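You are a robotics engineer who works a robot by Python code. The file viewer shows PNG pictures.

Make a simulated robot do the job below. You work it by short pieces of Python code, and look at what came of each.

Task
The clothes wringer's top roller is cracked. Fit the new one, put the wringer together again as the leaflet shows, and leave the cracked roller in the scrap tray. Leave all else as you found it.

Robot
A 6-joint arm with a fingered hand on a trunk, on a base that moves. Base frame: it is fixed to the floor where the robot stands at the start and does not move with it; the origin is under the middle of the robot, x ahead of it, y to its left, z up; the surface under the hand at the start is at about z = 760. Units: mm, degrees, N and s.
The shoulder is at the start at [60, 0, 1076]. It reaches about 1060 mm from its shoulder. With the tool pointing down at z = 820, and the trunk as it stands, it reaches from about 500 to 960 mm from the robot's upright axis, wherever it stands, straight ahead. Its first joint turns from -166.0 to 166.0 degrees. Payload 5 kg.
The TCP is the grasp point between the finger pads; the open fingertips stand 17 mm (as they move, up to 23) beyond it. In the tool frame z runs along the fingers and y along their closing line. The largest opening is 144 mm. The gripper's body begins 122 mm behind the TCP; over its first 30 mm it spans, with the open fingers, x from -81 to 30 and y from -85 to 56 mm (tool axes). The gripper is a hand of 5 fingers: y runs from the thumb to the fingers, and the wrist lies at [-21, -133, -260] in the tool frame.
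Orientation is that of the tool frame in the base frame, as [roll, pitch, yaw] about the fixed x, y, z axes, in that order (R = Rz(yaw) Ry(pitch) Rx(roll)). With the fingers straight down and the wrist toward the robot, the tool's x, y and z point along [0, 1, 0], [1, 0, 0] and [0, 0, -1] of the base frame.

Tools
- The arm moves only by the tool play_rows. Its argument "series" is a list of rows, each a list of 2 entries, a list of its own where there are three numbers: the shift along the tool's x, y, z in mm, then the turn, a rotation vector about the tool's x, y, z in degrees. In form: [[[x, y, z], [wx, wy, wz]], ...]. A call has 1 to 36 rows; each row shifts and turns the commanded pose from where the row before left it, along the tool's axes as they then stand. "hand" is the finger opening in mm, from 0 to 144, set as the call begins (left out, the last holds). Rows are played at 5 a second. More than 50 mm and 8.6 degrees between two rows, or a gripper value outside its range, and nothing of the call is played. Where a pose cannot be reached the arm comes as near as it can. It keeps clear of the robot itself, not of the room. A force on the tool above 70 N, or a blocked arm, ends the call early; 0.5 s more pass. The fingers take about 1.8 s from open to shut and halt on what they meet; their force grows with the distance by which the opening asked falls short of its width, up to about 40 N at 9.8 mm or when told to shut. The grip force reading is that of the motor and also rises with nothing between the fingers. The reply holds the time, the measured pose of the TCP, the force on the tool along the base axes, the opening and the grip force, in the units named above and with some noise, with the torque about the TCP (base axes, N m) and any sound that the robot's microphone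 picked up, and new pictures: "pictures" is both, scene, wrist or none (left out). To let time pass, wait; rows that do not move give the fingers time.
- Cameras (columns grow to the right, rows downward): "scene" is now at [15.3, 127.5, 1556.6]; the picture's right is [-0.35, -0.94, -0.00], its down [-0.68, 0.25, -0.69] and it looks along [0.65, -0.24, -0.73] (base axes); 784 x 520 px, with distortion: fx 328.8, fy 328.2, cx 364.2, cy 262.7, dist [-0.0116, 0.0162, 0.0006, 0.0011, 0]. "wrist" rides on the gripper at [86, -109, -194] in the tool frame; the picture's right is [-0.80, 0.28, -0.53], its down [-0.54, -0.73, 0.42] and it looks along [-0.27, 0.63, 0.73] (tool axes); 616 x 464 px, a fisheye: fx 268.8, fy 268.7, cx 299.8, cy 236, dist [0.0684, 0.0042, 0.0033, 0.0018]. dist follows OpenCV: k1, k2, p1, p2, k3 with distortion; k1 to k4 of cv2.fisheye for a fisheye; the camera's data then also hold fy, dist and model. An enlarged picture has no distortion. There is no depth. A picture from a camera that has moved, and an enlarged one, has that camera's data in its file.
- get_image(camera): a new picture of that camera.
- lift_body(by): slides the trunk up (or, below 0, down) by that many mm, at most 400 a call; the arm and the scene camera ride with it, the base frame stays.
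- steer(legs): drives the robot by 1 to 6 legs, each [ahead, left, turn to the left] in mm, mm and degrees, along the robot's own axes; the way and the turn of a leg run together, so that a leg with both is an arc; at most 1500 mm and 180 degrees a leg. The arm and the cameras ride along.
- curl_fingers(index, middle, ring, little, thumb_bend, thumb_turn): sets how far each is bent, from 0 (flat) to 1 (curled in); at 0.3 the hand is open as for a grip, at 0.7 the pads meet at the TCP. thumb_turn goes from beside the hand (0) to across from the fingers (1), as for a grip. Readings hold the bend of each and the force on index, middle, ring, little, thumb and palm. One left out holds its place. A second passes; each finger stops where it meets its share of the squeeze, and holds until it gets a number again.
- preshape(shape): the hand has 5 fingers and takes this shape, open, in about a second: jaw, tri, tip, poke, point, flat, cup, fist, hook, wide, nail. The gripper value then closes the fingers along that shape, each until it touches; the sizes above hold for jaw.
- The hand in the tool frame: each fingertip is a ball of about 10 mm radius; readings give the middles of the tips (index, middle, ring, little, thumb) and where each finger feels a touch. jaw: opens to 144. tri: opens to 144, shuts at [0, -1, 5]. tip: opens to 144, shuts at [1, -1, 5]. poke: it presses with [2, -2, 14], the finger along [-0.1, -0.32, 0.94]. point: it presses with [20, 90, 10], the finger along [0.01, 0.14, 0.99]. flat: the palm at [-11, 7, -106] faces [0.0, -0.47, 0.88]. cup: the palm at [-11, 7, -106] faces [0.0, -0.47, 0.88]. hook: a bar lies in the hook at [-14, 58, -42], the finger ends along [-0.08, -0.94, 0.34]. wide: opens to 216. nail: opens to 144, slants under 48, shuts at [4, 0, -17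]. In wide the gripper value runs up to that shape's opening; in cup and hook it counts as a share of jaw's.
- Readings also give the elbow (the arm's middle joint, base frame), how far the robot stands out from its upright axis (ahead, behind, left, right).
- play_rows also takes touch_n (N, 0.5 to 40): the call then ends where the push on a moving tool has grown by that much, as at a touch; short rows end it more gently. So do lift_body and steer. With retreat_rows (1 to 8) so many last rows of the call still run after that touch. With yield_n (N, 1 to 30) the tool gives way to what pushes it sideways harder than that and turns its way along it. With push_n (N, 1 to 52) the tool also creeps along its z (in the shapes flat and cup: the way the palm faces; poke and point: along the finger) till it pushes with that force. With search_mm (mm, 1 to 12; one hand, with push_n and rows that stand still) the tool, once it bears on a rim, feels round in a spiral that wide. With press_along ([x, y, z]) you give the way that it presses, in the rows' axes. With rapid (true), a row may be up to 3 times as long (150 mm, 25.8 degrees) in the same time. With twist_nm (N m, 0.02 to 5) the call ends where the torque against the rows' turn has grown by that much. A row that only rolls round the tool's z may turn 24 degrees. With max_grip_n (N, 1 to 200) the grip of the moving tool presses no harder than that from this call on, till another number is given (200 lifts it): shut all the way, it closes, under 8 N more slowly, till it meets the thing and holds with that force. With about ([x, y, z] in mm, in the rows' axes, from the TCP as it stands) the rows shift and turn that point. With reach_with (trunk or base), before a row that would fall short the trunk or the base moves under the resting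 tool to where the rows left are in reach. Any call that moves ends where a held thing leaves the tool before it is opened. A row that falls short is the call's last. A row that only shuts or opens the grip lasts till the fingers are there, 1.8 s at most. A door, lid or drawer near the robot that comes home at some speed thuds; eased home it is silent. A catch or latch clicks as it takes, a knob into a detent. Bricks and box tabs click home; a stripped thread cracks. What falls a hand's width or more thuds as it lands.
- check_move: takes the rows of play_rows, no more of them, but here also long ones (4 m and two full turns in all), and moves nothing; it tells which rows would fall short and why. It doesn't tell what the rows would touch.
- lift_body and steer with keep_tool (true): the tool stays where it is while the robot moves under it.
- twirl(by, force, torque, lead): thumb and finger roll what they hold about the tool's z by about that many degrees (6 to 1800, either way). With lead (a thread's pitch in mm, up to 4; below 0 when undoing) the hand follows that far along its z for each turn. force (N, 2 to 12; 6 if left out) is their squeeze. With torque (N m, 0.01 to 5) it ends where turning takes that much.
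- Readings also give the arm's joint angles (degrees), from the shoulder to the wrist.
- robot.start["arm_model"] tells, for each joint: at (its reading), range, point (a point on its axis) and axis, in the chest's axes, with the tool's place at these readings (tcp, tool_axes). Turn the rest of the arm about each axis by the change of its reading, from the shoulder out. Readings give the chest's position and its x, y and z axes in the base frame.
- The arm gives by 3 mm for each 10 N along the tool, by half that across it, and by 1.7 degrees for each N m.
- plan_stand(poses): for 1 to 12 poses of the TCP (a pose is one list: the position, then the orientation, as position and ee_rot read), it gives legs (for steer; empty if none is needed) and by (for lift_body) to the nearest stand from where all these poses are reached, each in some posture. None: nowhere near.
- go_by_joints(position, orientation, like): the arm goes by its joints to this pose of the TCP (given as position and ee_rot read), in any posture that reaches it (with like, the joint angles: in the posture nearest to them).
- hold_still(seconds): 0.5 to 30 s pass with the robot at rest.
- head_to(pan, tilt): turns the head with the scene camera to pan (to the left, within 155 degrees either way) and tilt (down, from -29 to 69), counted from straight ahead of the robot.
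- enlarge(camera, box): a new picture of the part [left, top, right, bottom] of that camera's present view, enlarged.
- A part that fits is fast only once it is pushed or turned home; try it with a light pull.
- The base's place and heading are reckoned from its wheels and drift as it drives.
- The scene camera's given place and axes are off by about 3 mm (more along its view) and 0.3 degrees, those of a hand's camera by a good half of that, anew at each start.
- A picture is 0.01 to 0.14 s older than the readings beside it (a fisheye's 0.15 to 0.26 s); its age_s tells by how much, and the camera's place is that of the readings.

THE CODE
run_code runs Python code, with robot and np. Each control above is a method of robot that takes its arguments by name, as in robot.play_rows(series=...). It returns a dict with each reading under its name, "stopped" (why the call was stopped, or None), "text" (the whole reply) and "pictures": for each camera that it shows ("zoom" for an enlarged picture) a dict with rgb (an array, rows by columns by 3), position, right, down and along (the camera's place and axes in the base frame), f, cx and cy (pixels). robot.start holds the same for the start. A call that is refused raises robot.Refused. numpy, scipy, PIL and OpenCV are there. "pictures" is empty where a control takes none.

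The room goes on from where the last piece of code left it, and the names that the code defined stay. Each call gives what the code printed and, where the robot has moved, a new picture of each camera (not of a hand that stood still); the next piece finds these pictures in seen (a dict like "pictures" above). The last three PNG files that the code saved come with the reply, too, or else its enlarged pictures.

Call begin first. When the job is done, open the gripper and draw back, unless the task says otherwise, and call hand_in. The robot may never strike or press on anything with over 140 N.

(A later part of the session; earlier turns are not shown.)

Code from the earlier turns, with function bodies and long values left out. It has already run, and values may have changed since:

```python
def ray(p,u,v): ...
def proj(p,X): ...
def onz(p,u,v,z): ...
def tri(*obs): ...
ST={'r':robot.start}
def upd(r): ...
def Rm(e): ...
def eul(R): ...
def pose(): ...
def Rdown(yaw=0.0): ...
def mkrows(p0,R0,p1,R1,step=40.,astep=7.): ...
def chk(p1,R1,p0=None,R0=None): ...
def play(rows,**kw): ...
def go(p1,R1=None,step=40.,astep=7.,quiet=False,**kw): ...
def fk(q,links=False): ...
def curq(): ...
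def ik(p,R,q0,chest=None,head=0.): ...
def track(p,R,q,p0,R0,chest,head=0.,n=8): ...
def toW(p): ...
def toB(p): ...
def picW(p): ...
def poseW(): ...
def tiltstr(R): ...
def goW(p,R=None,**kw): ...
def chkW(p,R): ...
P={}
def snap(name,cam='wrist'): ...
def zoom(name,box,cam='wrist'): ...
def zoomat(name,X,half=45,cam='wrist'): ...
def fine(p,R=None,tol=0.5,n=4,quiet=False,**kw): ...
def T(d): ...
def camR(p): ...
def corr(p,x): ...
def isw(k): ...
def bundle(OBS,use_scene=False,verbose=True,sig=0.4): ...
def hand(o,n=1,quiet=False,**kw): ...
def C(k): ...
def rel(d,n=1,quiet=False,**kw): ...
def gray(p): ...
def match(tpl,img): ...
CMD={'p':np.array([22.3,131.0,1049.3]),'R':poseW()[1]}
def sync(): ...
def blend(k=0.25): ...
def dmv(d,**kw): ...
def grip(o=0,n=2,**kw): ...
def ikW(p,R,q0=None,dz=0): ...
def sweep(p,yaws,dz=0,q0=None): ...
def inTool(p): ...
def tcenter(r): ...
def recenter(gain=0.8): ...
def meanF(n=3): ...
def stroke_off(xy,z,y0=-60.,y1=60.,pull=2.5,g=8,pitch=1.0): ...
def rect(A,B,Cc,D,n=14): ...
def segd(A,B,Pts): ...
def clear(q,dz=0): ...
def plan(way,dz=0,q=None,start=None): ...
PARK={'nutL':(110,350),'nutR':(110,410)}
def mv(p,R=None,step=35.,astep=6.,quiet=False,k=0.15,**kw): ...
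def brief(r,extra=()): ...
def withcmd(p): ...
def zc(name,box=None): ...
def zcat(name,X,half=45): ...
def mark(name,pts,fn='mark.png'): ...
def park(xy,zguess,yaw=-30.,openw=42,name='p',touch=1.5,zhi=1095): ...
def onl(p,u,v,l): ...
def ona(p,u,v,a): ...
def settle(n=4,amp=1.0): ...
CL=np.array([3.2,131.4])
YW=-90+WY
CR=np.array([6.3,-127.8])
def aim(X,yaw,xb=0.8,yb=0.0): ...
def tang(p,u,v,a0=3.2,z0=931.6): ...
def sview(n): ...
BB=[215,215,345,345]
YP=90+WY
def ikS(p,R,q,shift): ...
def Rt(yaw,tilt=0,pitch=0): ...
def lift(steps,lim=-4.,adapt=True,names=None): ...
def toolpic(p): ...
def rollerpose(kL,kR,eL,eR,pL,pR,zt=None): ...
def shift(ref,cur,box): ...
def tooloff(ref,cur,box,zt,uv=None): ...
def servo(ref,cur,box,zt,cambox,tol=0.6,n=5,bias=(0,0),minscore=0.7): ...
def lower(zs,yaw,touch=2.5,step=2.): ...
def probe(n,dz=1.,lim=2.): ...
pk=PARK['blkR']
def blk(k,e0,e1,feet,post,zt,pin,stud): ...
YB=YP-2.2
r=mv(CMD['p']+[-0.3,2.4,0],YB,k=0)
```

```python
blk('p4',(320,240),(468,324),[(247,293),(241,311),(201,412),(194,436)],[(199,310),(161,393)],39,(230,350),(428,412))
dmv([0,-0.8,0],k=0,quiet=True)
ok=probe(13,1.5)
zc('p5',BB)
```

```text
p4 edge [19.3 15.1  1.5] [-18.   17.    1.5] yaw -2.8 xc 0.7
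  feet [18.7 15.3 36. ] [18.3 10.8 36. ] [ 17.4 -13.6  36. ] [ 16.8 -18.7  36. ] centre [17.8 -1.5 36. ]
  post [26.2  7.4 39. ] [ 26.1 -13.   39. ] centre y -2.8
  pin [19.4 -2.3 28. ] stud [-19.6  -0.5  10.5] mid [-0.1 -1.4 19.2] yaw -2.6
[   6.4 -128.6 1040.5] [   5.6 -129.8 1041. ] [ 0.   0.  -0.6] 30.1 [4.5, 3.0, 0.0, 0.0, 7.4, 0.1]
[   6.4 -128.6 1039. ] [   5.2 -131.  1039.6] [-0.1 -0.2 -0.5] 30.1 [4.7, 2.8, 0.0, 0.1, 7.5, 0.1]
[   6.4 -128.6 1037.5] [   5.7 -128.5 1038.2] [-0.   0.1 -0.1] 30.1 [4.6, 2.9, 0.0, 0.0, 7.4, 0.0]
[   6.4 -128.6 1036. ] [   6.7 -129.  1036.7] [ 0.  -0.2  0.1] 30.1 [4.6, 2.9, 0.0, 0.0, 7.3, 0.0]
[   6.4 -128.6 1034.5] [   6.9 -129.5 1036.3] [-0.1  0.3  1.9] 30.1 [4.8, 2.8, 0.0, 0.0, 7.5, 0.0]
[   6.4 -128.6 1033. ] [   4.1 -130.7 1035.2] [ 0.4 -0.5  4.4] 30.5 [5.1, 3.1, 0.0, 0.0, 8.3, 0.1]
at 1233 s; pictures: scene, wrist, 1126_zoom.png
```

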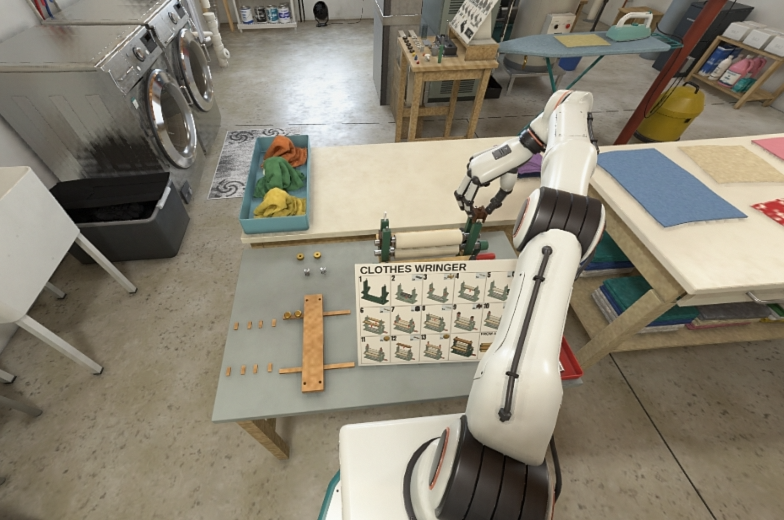

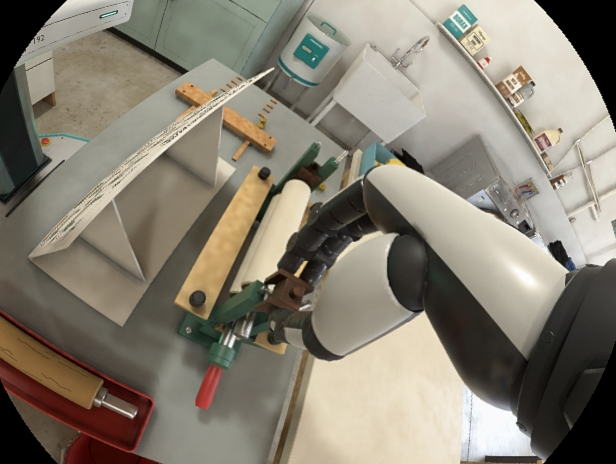

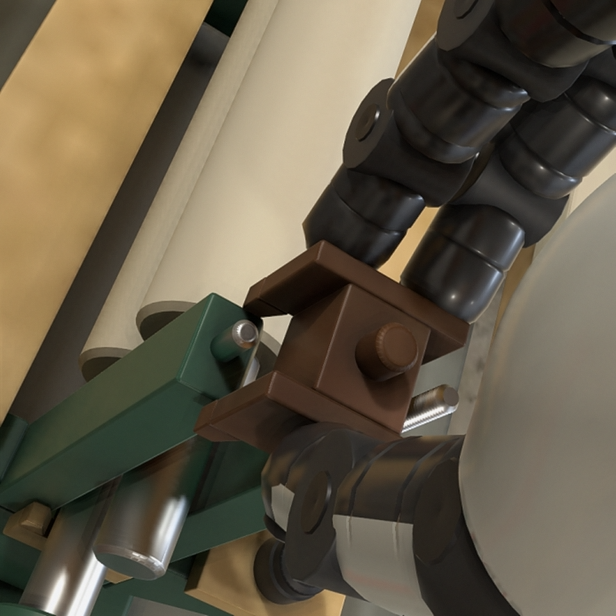

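```python
blk('p5',(323,240),(471,323),[(249,292),(243,309),(202,411),(195,435)],[(213,292),(177,379)],35,(246,332),(450,397))
dmv([0,0,3.5],k=0,quiet=True)
dmv([0,1.6,0],k=0,quiet=True)
zc('p6',BB)
ok=probe(9,1.5)
zc('p7',BB)
```

```text
p5 edge [18.7 15.5  1.5] [-18.6  17.6   1.5] yaw -3.2 xc 0.1
  feet [18.4 15.8 36. ] [18.1 11.5 36. ] [ 17.3 -13.3  36. ] [ 16.7 -18.4  36. ] centre [17.6 -1.1 36. ]
  post [26.1 10.8 35. ] [ 25.3 -10.4  35. ] centre y 0.2
  pin [19.  1. 24.] stud [-21.4   2.9   6.5] mid [-1.2  1.9 15.2] yaw -2.6
[   6.4 -127.  1035. ] [   5.5 -129.5 1036.7] [-0.  -0.   0.1] 30.0 [4.8, 2.9, 0.0, 0.0, 7.6, 0.0]
[   6.4 -127.  1033.5] [   5.2 -128.5 1033.9] [-0.   0.3 -0.4] 30.0 [4.7, 2.9, 0.1, 0.0, 7.6, 0.0]
[   6.4 -127.  1032. ] [   4.6 -129.  1031.8] [ 0.3  0.7 -0.4] 30.0 [5.0, 3.1, 0.0, 0.0, 7.2, 0.1]
[   6.4 -127.  1030.5] [   6.  -128.8 1032.1] [ 0.3  0.2 -0.1] 30.0 [4.7, 2.9, 0.1, 0.0, 7.5, 0.0]
[   6.4 -127.  1029. ] [   5.8 -130.1 1030.2] [ 0.1 -0.2 -0.1] 28.6 [5.4, 2.5, 0.0, 0.1, 7.8, 0.0]
[   6.4 -127.  1027.5] [   5.4 -128.4 1027.7] [ 0.2  0.1 -0.1] 29.4 [5.1, 3.2, 0.0, 0.0, 8.2, 0.0]
[   6.4 -127.  1026. ] [   5.3 -129.2 1026.7] [ 0.2 -0.2 -0.2] 30.3 [4.8, 3.6, 0.0, 0.0, 8.3, 0.1]
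[   6.4 -127.  1024.5] [   5.3 -128.1 1024.4] [-0.4 -0.1 -0.3] 30.3 [4.8, 3.5, 0.0, 0.0, 8.3, 0.1]
[   6.4 -127.  1023. ] [   5.6 -128.7 1022.7] [ 0.2 -0.1  0.1] 29.8 [4.5, 3.1, 0.1, 0.1, 7.9, 0.0]
at 1245 s; pictures: scene, wrist, 1130_zoom.png, 1149_zoom.png
```

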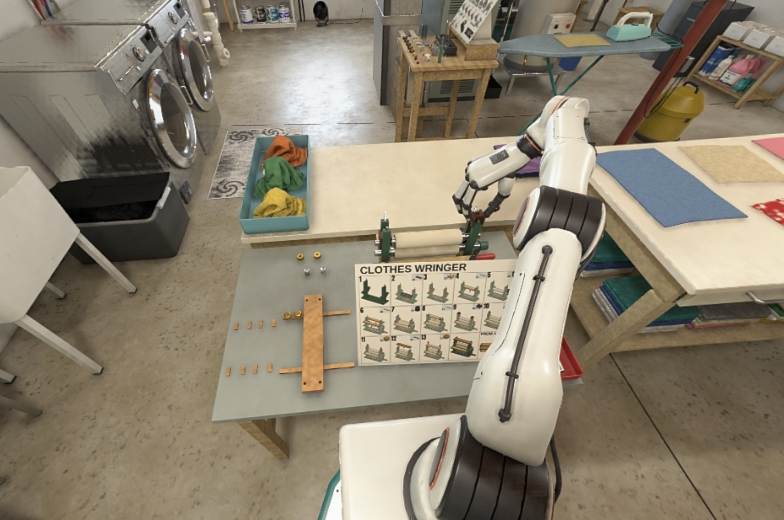

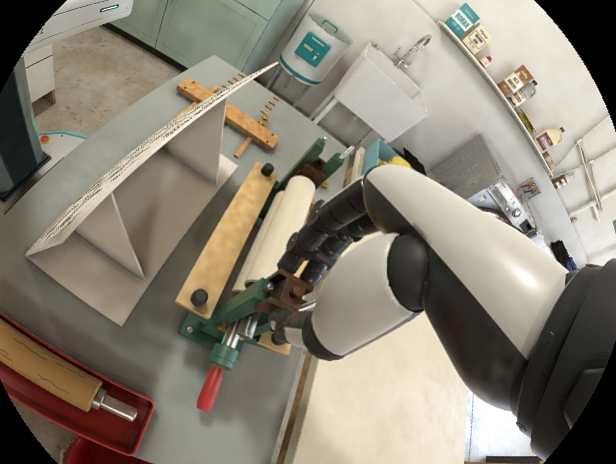

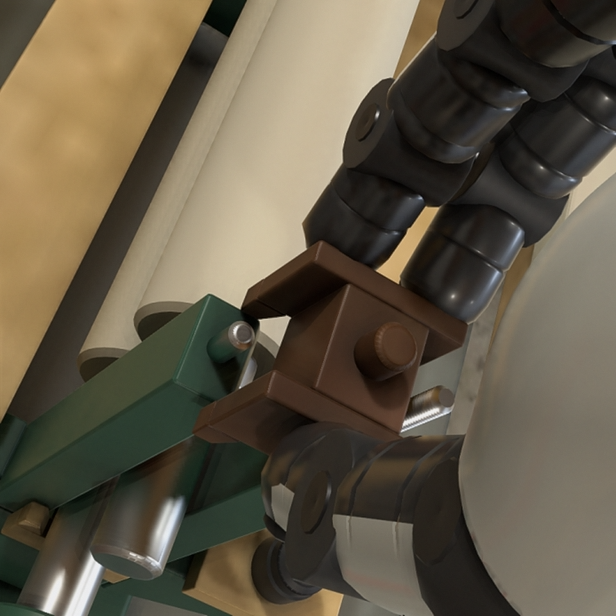

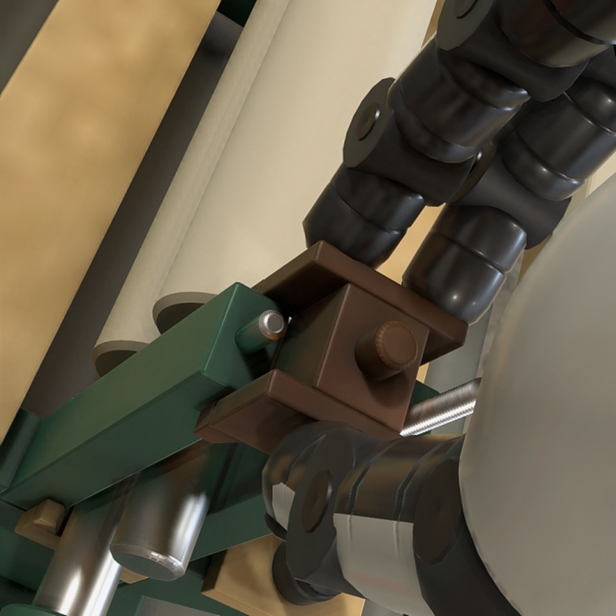

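```python
ok=lower((1012,1000,987,975),YB,touch=3)
if ok: ok=probe(8,1.,lim=1.5)
zc('p8',BB);zoomat('sp8',[*CR,985],22,'scene')
```

```text
[   6.4 -127.  1012. ] [   4.8 -128.4 1012.6] [0.2 1.1 0.5] [0.04, -0.01, 0.03] 29.8 [5.1, 3.4, 0.0, 0.0, 7.2, 0.0] 
[   6.4 -127.  1000. ] [   4.8 -128.2 1000. ] [ 0.1 -0.  -0.1] [-0.03, 0.0, -0.01] 28.8 [4.6, 3.6, 0.1, 0.1, 8.1, 0.1] 
[   6.4 -127.   987. ] [   5.7 -129.6  987.3] [-0.4  2.3  0.5] [0.02, 0.0, -0.02] 30.7 [5.8, 3.7, 0.1, 0.0, 7.4, 0.0] 
[   6.3 -126.3  975. ] [   4.5 -129.4  975.8] [ 0.2 -0.1 -0. ] [0.01, 0.0, 0.0] 30.5 [4.6, 3.0, 0.1, 0.0, 7.6, 0.0] 
[   6.3 -126.3  974. ] [   6.9 -127.6  976. ] [-0.4 -0.  -0.6] 30.5 [4.7, 2.9, 0.0, 0.0, 7.6, 0.0]
[   6.3 -126.3  973. ] [   5.8 -128.3  974.6] [-0.8  0.  -0.2] 29.8 [5.3, 2.9, 0.1, 0.0, 8.1, 0.1]
[   6.3 -126.3  972. ] [   5.7 -127.6  972.8] [0.2 0.  0.1] 29.8 [5.2, 2.8, 0.0, 0.1, 8.1, 0.1]
[   6.3 -126.3  971. ] [   6.1 -127.   971.5] [-0.1  0.2 -0.4] 29.8 [5.2, 2.9, 0.1, 0.1, 8.2, 0.1]
[   6.3 -126.3  970. ] [   3.6 -127.4  971.6] [-0.  -0.1 -0.3] 29.8 [5.2, 2.8, 0.0, 0.0, 8.1, 0.1]
[   6.3 -126.3  969. ] [   3.7 -127.4  971.6] [-0.1 -0.6 -0.1] 29.8 [5.2, 2.9, 0.1, 0.0, 8.1, 0.0]
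[   6.3 -126.3  968. ] [   5.8 -129.3  968.4] [ 0.   0.2 -0.1] 29.8 [5.2, 2.9, 0.1, 0.0, 8.2, 0.1]
[   6.3 -126.3  967. ] [   4.7 -127.4  968. ] [-0.2  0.3 -0.1] 29.8 [5.2, 2.8, 0.0, 0.0, 8.1, 0.0]
at 1265 s; pictures: scene, wrist, 1176_zoom.png, 1178_zoom.png
```

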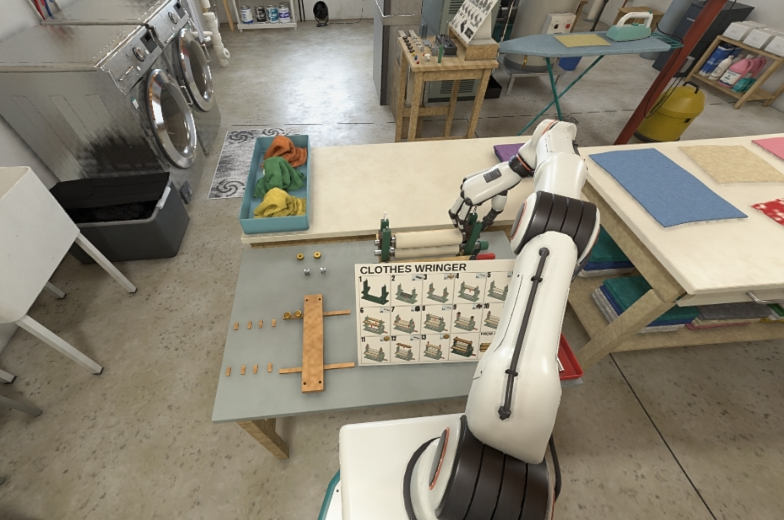

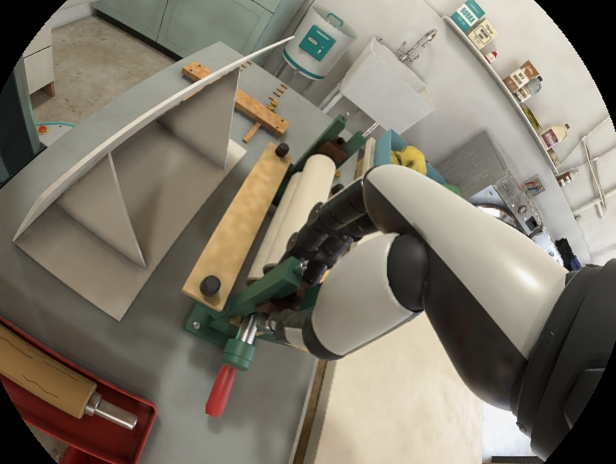

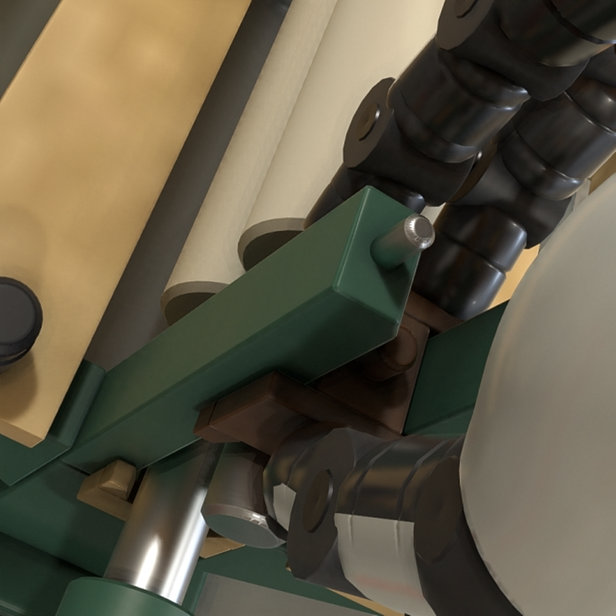

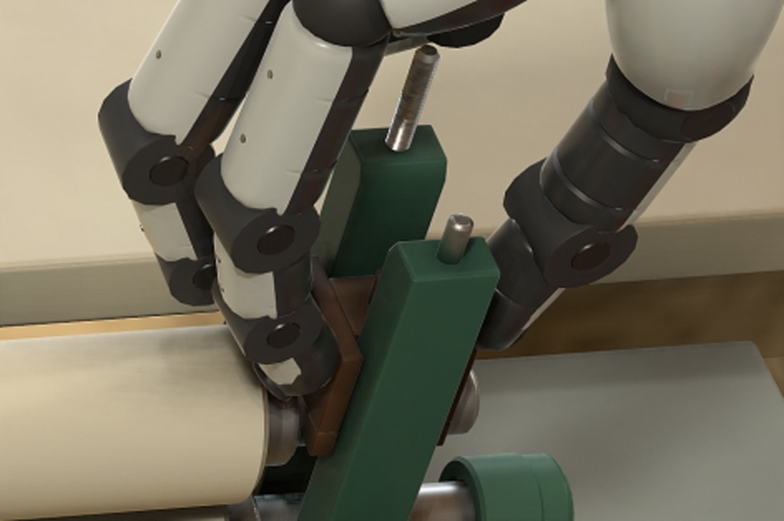

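```python
r=dmv([0,0,-0.5],k=0,quiet=True)
hand(37,2)
r=dmv([0,0,4],k=0,step=2,quiet=True)
hand(43,2,quiet=True)
r=mv([*CMD['p'][:2],1005],YB,step=5,k=0)
r=mv([CR[0]+1.5,CR[1],1005],YP,k=0)
zc('p9');zoomat('sp9',[*CR,1000],22,'scene')
```

```text
t=1266 W=[   5.  -129.3  967.4] yaw=88.3 z=(0.002,-0.002) F=[-0.4 -3.9  1.2] T=[0.0, 0.0, -0.02] open=35.9 ff=[2.5, 0.0, 0.0, 0.1, 0.0, 0.0] | mean force: [-0.06, -0.62, 1.05] | touch: [[7.7, 28.9, 12.6], None, None, None, None] | fingertips: [[11.7, 25.9, 4.7], [-12.9, 28.3, 4.8], [-34.5, -5.9, -93.5], [-52.2, -8.4, -99.8], [-1.1, -31.2, 3.9]]
t=1271 W=[   5.1 -128.5 1005.7] yaw=88.3 z=(0.003,-0.002) F=[-0.8 -0.4 -0.3] T=[0.03, -0.0, -0.03] open=43.0 ff=[0.0, 0.0, 0.0, 0.0, 0.0, 0.0]
t=1271 W=[   7.  -131.2 1005.3] yaw=90.4 z=(0.002,0.000) F=[-0.9  0.9  0.7] T=[0.01, -0.05, -0.01] open=43.0 ff=[0.0, 0.1, 0.0, 0.1, 0.1, 0.0]
at 1271 s; pictures: scene, wrist, 1186_zoom.png, 1188_zoom.png
```

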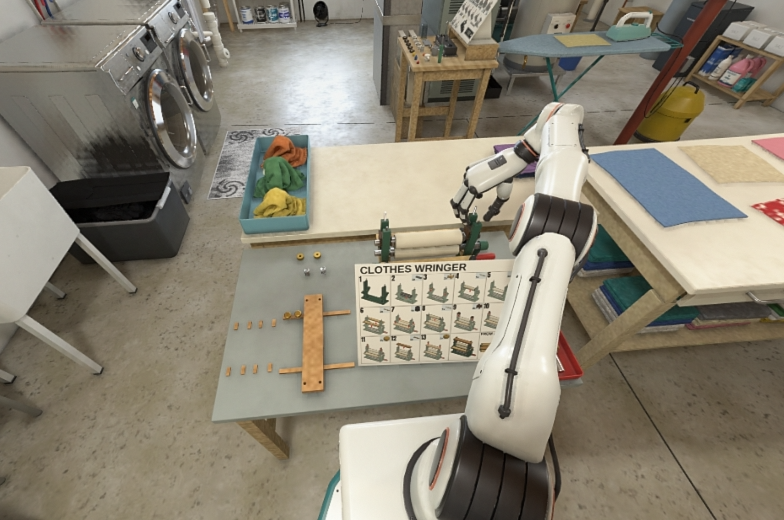

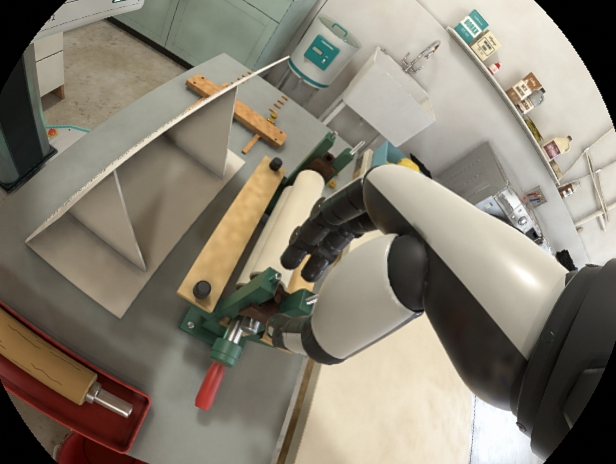

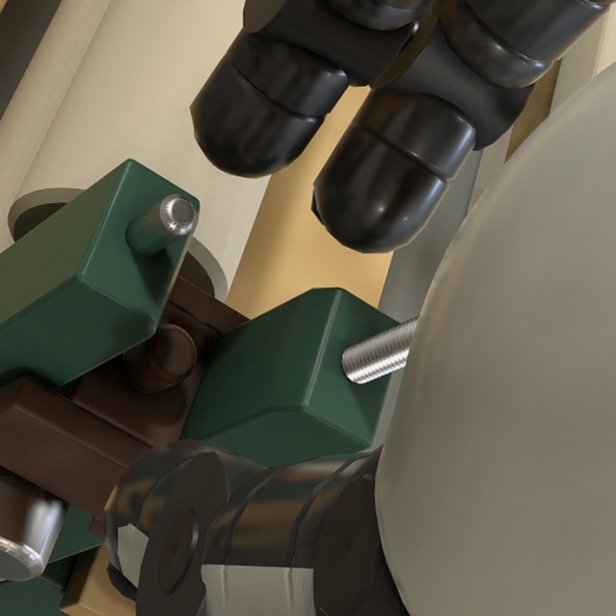

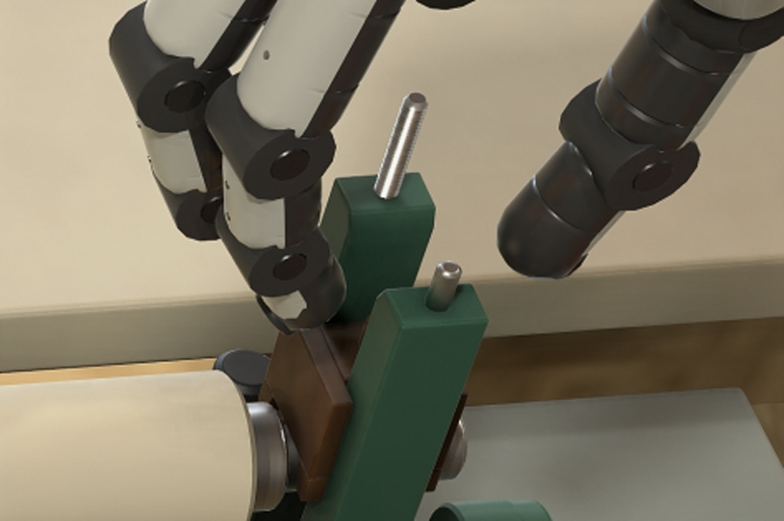

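```python
import inspect
r=mv([7.8,-127.8,1040],step=10,quiet=True)
r=mv([7.8,-127.8,1085],quiet=True)
plan([((5,60,1088),60),((0,200,1100),10)])
r=mv([5,60,1088],60,quiet=True)
r=mv([0,200,1100],10)
```

```text
[   5.   60. 1088.] yaw=60.0 [  16.1   29.8   81.8   18.9   76.1 -113.9] err 0.0 minJ6 76 {'leaf': (146, 'thumb'), 'wr': (73, 'thumb'), 'bin': (435, 'palm')}
[   0.  200. 1100.] yaw=10.0 [ -6.3  13.  103.9  -2.9  30.4 -14.8] err 0.0 minJ6 30 {'leaf': (128, 'thumb'), 'wr': (76, 'thumb'), 'bin': (375, 'palm')}
t=1278 W=[  -0.1  198.6 1098.9] yaw=10.1 z=(0.003,0.001) F=[ 0.7  0.4 -0.1] T=[0.0, -0.01, -0.01] open=43.2 ff=[0.1, 0.0, 0.0, 0.0, 0.0, 0.0]
at 1278 s; pictures: scene, wrist
```

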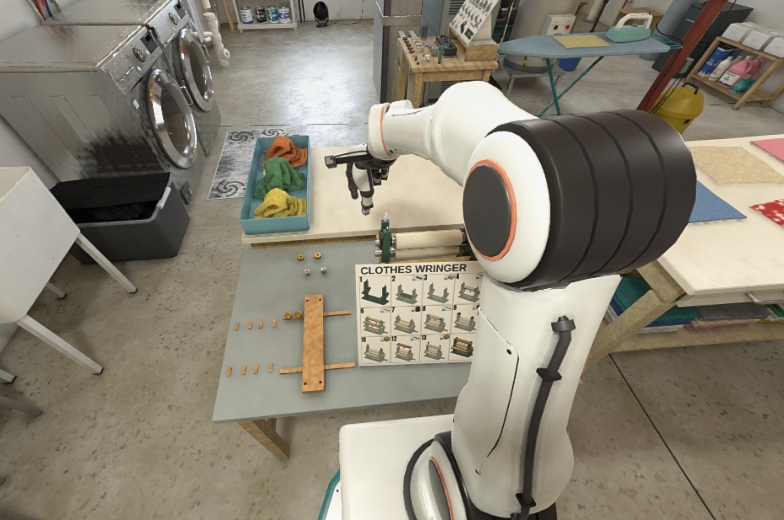

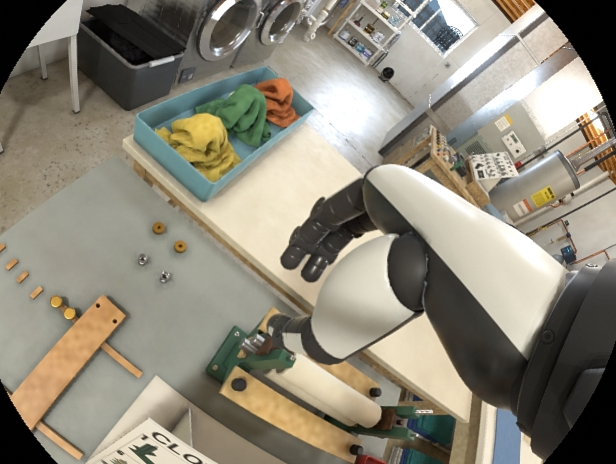

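```python
r=upd(robot.lift_body(by=-200,keep_tool=True));print(r['text'][:900]);sync()
r=mv([20,330,1075],-30)
r=upd(robot.preshape(shape='tip'));hand(40,2)
print(ST['r'].get('chest'))
plan([((40.6,328.2,850),-30),((40.6,328.2,782),-30),((20,330,1075),-30),((3.2,131.4,1075),YW),((3.2,131.4,988),YW)])
```

```text
time: 1282.0
position: [841.2, -84.2, 1099.3]
ee_rot: [179.8, 0.0, 87.6]
wrist_force: [0.6, 1.0, -0.3]
wrist_torque: [0.02, -0.01, 0.02]
opening: 43.2
grip_force: 0.0
shape: tri
bend: [0.58, 0.58, 0.95, 0.96, 0.58, 1.0]
finger forces: [0.1, 0.0, 0.0, 0.1, 0.0, 0.1]
fingertips: [[11.6, 31.2, 4.9], [-13.0, 32.5, 5.3], [-34.7, -9.6, -78.3], [-51.9, -10.5, -88.2], [0.2, -32.8, 4.6]]
joint angles: [-6.0, 8.4, 0.0, 81.6, -13.8, 61.9, -21.6]
elbow: [297.9, -56.5, 1320.8]
trunk travel left (down, up): [-384.0, 206.0]
robot x, y, heading: [147.2, -31.5, -12.1]
stands out: [776.0, 319.0, 319.0, 319.0]
chest position: [149.4, -32.4, 975.9]
chest axes: [[0.9772, -0.2123, -0.001], [0.2123, 0.9772, -0.0006], [0.0011, 0.0003, 1.0]]
head pan, tilt: [-5.1, 50.0]
t=1284 W=[  19.3  332.1 1076.5] yaw=-30.3 z=(-0.000,0.000) F=[0.2 0.1 0.9] T=[-0.01, -0.02, 0.01] open=43.2 ff=[0.0, 0.0, 0.1, 0.1, 0.0, 0.0]
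t=1287 W=[  18.8  332.1 1074.2] yaw=-30.1 z=(-0.005,-0.001) F=[-0.2  0.1  0.2] T=[-0.02, -0.02, -0.05] open=41.0 ff=[0.1, 0.1, 0.0, 0.0, 0.0, 0.0] | mean force: [0.13, 0.01, -0.13] | fingertips: [[0.1, 30.4, 6.3], [-11.6, -5.4, -67.9], [-34.6, -10.2, -77.8], [-51.9, -10.5, -88.2], [-0.5, -31.5, 4.0]]
None
[ 40.6 328.2 850. ] yaw=-30.0 [-26.8  32.1  83.9 -56.9  58.2  64.9] err 0.0 minJ6 58 {'leaf': (105, 'fore2'), 'wr': (86, 'palm'), 'bin': (168, 'palm')}
[ 40.6 328.2 782. ] yaw=-30.0 [-26.8  36.8  86.7 -59.8  51.8  73.9] err 0.0 minJ6 52 {'leaf': (70, 'fore2'), 'wr': (86, 'palm'), 'bin': (163, 'palm')}
[  20.  330. 1075.] yaw=-30.0 [-27.8  24.2  63.9 -57.6  86.8  37.2] err 0.0 minJ6 57 {'leaf': (100, 'fore2'), 'wr': (87, 'palm'), 'bin': (170, 'palm')}
[   3.2  131.4 1075. ] yaw=-89.6 [-14.9  33.   50.7 -84.3 130.7  50.6] err 0.0 minJ6 94 {'leaf': (141, 'thumb'), 'wr': (66, 'thumb'), 'bin': (318, 'thumb')}
[  3.2 131.4 988. ] yaw=-89.6 [-14.9  31.3  65.6 -73.3 114.1  68.2] err 0.0 minJ6 114 {'leaf': (94, 'palm'), 'wr': (-1, 'palm'), 'bin': (316, 'thumb')}
at 1287 s; pictures: scene, wrist
```

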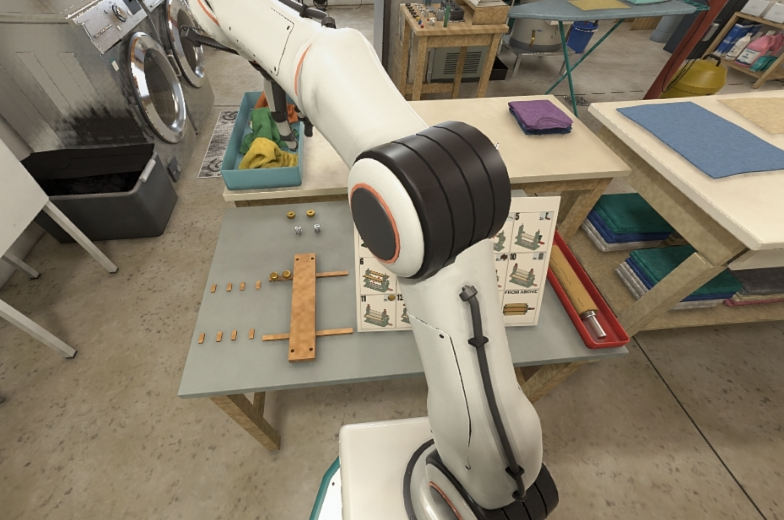

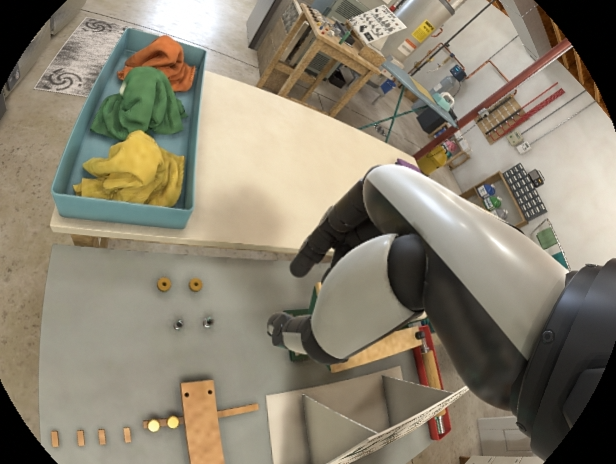

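```python
from PIL import Image, ImageDraw
def sheet(names,fn='sheet.png',w=400,cols=3):
    ims=[]
    for n in names:
        im=Image.fromarray(np.asarray(P[n]['rgb']).astype('uint8'));s=w/im.width;im=im.resize((w,int(im.height*s)));ImageDraw.Draw(im).text((4,4),n,fill=(255,0,0));ims.append(im)
    h=max(i.height for i in ims);rows=(len(ims)+cols-1)//cols
    S=Image.new('RGB',(w*min(cols,len(ims)),h*rows))
    for i,im in enumerate(ims): S.paste(im,((i%cols)*w,(i//cols)*h))
    S.save(fn)
r=mv([40.6,328.2,860],-30,quiet=True)
r=mv([40.6,328.2,812],-30,step=15,quiet=True);settle()
zc('s1')
print(PARK)
for n in ['e1','e2','e3','e4','e5','e8','f1','f2','f3','f5']:
    if n in P: print(n,P[n]['rgb'].shape,P[n].get('cmd'),[k for k in P[n].keys()])
sheet([n for n in ['e2','e3','e4','e5','e8','f1','f2','f3','f5'] if n in P])
sheet(['s1'],'s1.png',600)
```

```text
settle [-0.7  0.1  0. ] [0.18, -0.2, 0.1]
{'nutL': (110, 350), 'nutR': (110, 410), 'capL': array([-130. ,  440.5,  781. ]), 'capR': array([-128.5,  408.5,  781. ]), 'sprL': (40, 330), 'sprR': (40, 385), 'blkL': array([ 29.7, 454.8, 796.8]), 'blkR': array([ 15. , 540.1, 797. ])}
e1 (616, 616, 3) None ['position', 'right', 'down', 'along', 'f', 'cx', 'cy', 'age_s', 'rgb']
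e2 (616, 616, 3) None ['position', 'right', 'down', 'along', 'f', 'cx', 'cy', 'age_s', 'rgb']
e3 (616, 616, 3) None ['position', 'right', 'down', 'along', 'f', 'cx', 'cy', 'age_s', 'rgb']
e4 (616, 616, 3) None ['position', 'right', 'down', 'along', 'f', 'cx', 'cy', 'age_s', 'rgb']
e5 (616, 616, 3) None ['position', 'right', 'down', 'along', 'f', 'cx', 'cy', 'age_s', 'rgb']
e8 (616, 616, 3) None ['position', 'right', 'down', 'along', 'f', 'cx', 'cy', 'age_s', 'rgb']
f1 (616, 616, 3) None ['position', 'right', 'down', 'along', 'f', 'cx', 'cy', 'age_s', 'rgb']
f2 (616, 616, 3) None ['position', 'right', 'down', 'along', 'f', 'cx', 'cy', 'age_s', 'rgb']
f3 (616, 616, 3) None ['position', 'right', 'down', 'along', 'f', 'cx', 'cy', 'age_s', 'rgb']
f5 (616, 616, 3) None ['position', 'right', 'down', 'along', 'f', 'cx', 'cy', 'age_s', 'rgb']
at 1294 s; pictures: scene, wrist, sheet.png, s1.png
```

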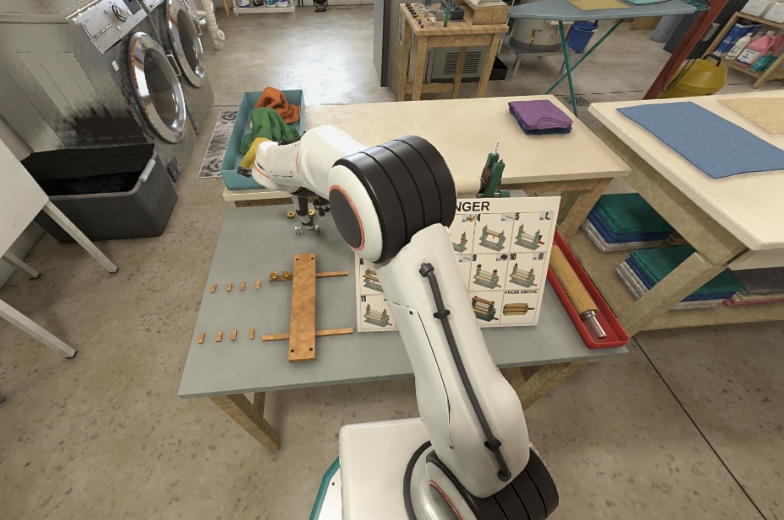

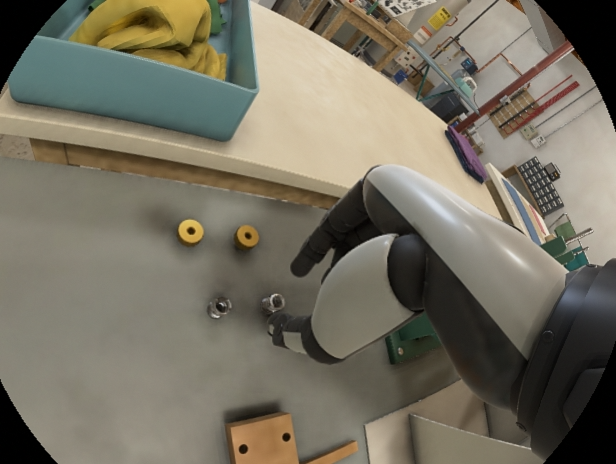

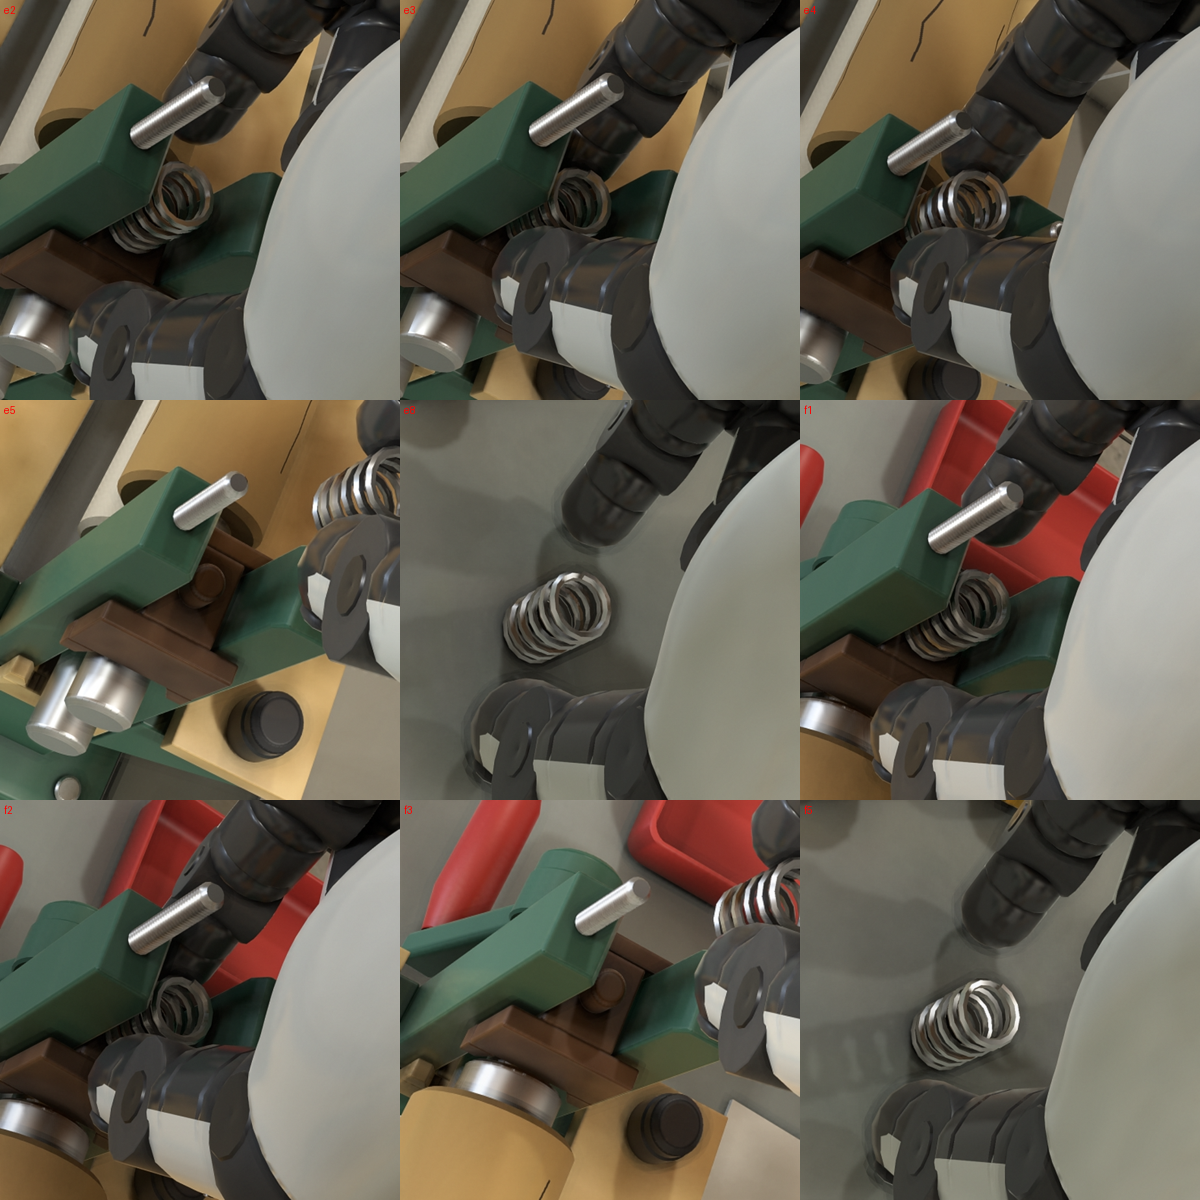

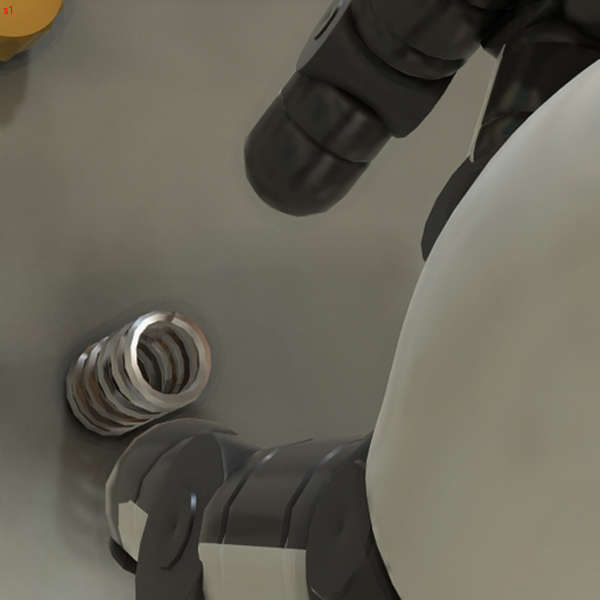

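```python
print(onz(P['s1'],171*616/600,357*616/600,784),CMD['p'])
X=onz(P['s1'],171*616/600,357*616/600,784)
xy=aim(X,-30);print(xy)
r=mv([*xy,795],-30,step=8,quiet=True,k=0)
r=mv([*xy,782],-30,step=4,k=0,touch_n=3)
zc('s2');sheet(['s2'],'s1.png',616)
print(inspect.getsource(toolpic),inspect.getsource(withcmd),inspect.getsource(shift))
```

```text
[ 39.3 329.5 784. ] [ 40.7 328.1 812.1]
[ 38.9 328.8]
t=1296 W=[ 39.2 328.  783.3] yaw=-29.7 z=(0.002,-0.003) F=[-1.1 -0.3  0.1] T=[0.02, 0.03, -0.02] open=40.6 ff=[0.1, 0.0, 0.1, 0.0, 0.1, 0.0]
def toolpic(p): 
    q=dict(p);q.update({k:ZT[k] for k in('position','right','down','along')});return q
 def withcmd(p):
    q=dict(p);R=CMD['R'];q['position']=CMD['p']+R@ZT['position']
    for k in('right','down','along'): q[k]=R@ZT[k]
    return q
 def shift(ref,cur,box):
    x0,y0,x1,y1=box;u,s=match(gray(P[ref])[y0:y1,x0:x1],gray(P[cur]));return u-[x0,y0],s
at 1296 s; pictures: scene, wrist, s1.png
```

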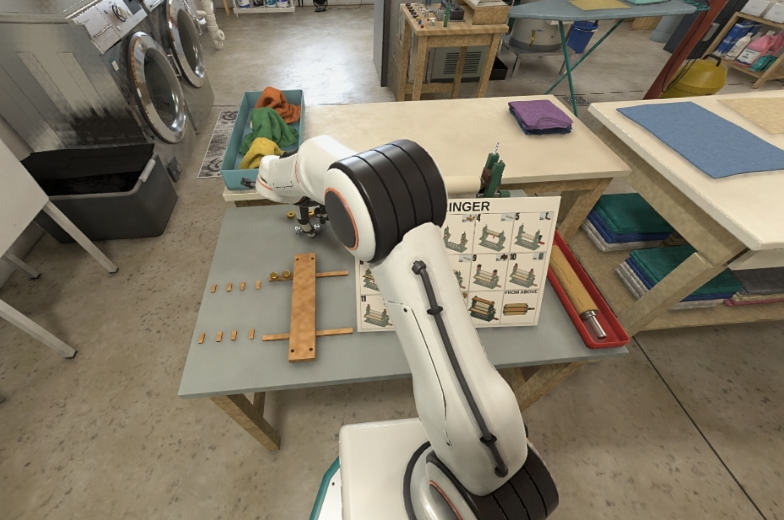

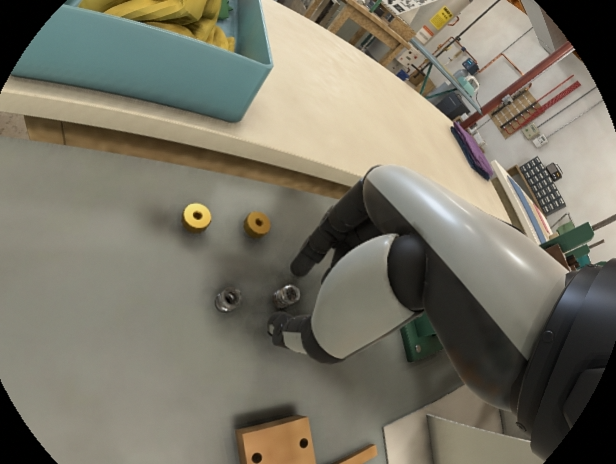

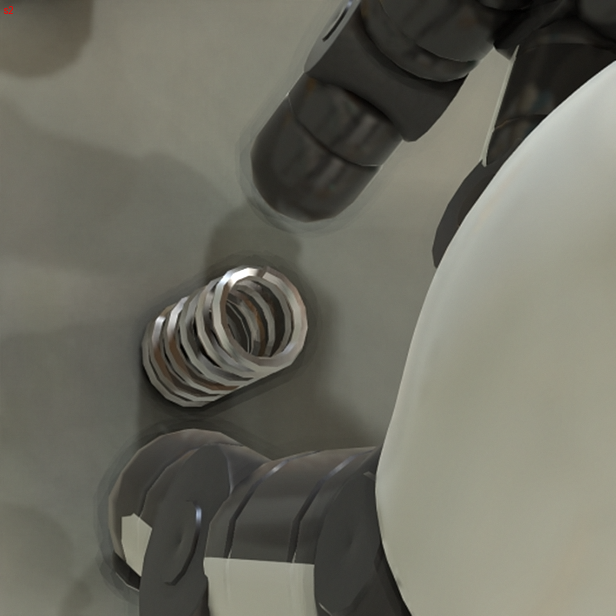

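```python
def toolxy(name,u,v,zt): return onz(toolpic(P[name]),u,v,zt)
for zt in(-3,-2,-1,0): print(zt,toolxy('s2',260,318,zt),toolxy('s2',275,308,zt))
o=toolxy('s2',260,318,-2)-toolxy('s2',275,308,-2)
mv(CMD['p']+(CMD['R']@[o[0],o[1],0])*[1,1,0],k=0);hand(40,2,quiet=True)
zc('s2');sheet(['s2'],'s1.png',616)
```

```text
-3 [ 2.9 -3.7 -3. ] [ 1.2 -1.1 -3. ]
-2 [ 2.5 -3.2 -2. ] [ 0.7 -0.5 -2. ]
-1 [ 2.  -2.6 -1. ] [ 0.3  0.1 -1. ]
0 [ 1.6 -2.1  0. ] [-0.1  0.6  0. ]
t=1297 W=[ 38.8 330.1 783.2] yaw=-29.7 z=(0.004,-0.004) F=[-0.3 -0.6  0.4] T=[-0.02, -0.02, -0.02] open=40.6 ff=[0.0, 0.0, 0.1, 0.1, 0.0, 0.0]
at 1298 s; pictures: scene, wrist, s1.png
```

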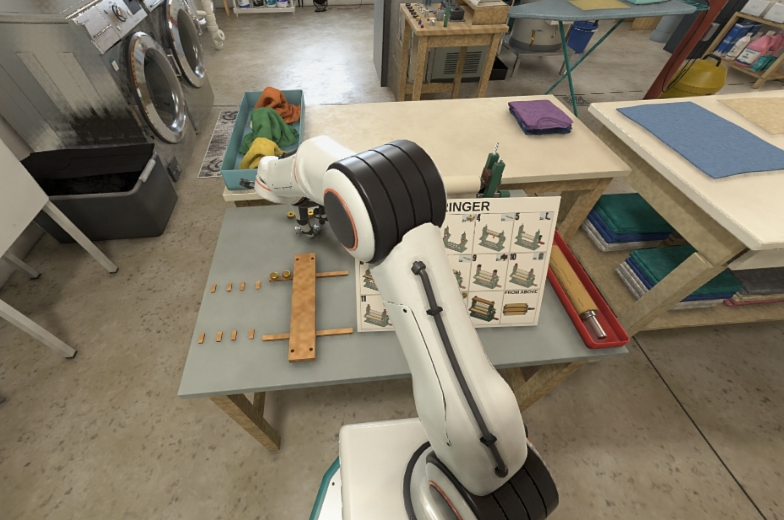

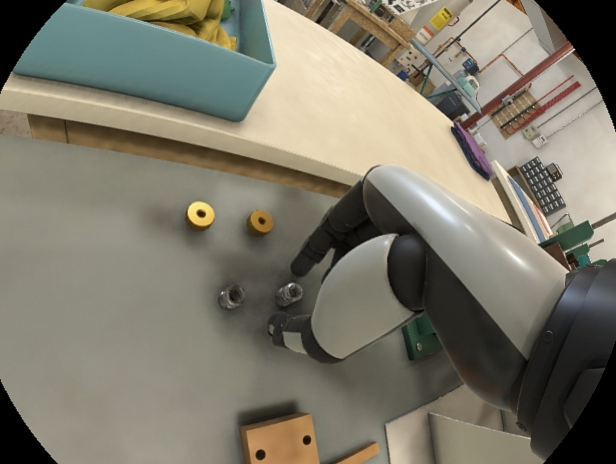

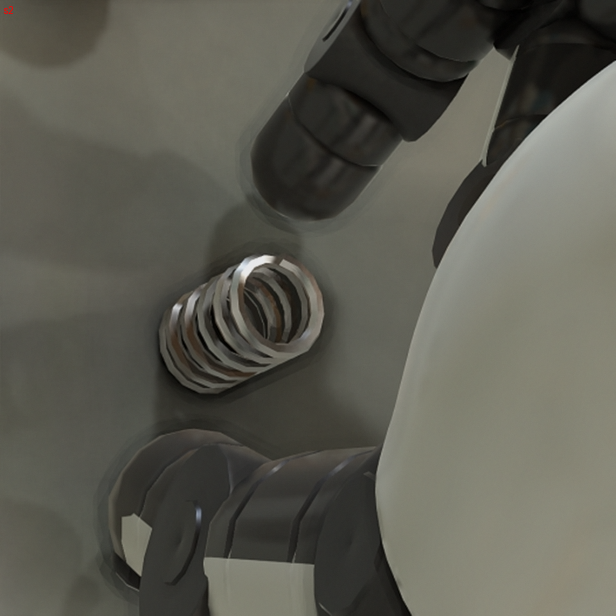

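```python
dmv(CMD['R']@[-0.3,0,0],k=0,quiet=True)
r=grip(0,2,max_grip_n=4.5);print(r.get('touch'))
zc('s3')
lift([2,4,8],adapt=False)
zc('s4');sheet(['s3','s4','e3','e4'],'s1.png',616,2)
```

```text
t=1300 W=[ 38.4 330.2 783. ] yaw=-29.7 z=(0.002,-0.003) F=[-0.6 -0.3 -0.5] T=[0.04, -0.0, 0.0] open=11.2 ff=[4.1, 0.0, 0.1, 0.1, 4.0, 0.0] | mean force: [0.16, -0.08, 0.09] | touch: [[1.3, 6.1, 5.6], None, None, None, [-0.1, -9.8, 4.4]]
   tips [2.0, 13.5, 5.9] [-0.6, -18.8, 4.8]
[[1.3, 6.1, 5.6], None, None, None, [-0.1, -9.8, 4.4]]
[ 37.3 331.4 784. ] [ 37.1 329.7 785. ] [ 0.2 -0.2 -0. ] [-0.03, -0.01, 0.0] 11.3 [4.0, 0.1, 0.2, 0.0, 4.0, 0.0] [[1.8, 6.2, 5.6], None, None, None, [0.5, -9.8, 3.8]]
[ 37.3 331.4 788. ] [ 37.7 329.6 786.8] [0.3 0.1 0.1] [0.03, -0.03, -0.02] 11.3 [4.0, 0.0, 0.0, 0.0, 4.0, 0.1] [[2.4, 5.6, 6.5], None, None, None, [0.2, -10.0, 4.3]]
[ 37.3 331.4 796. ] [ 37.  329.9 796.8] [-0.2  0.1 -0.1] [0.01, 0.03, 0.0] 11.3 [4.3, 0.1, 0.0, 0.0, 4.3, 0.0] [[1.9, 6.4, 6.1], None, None, None, [0.0, -9.7, 3.7]]
at 1304 s; pictures: scene, wrist, s1.png
```

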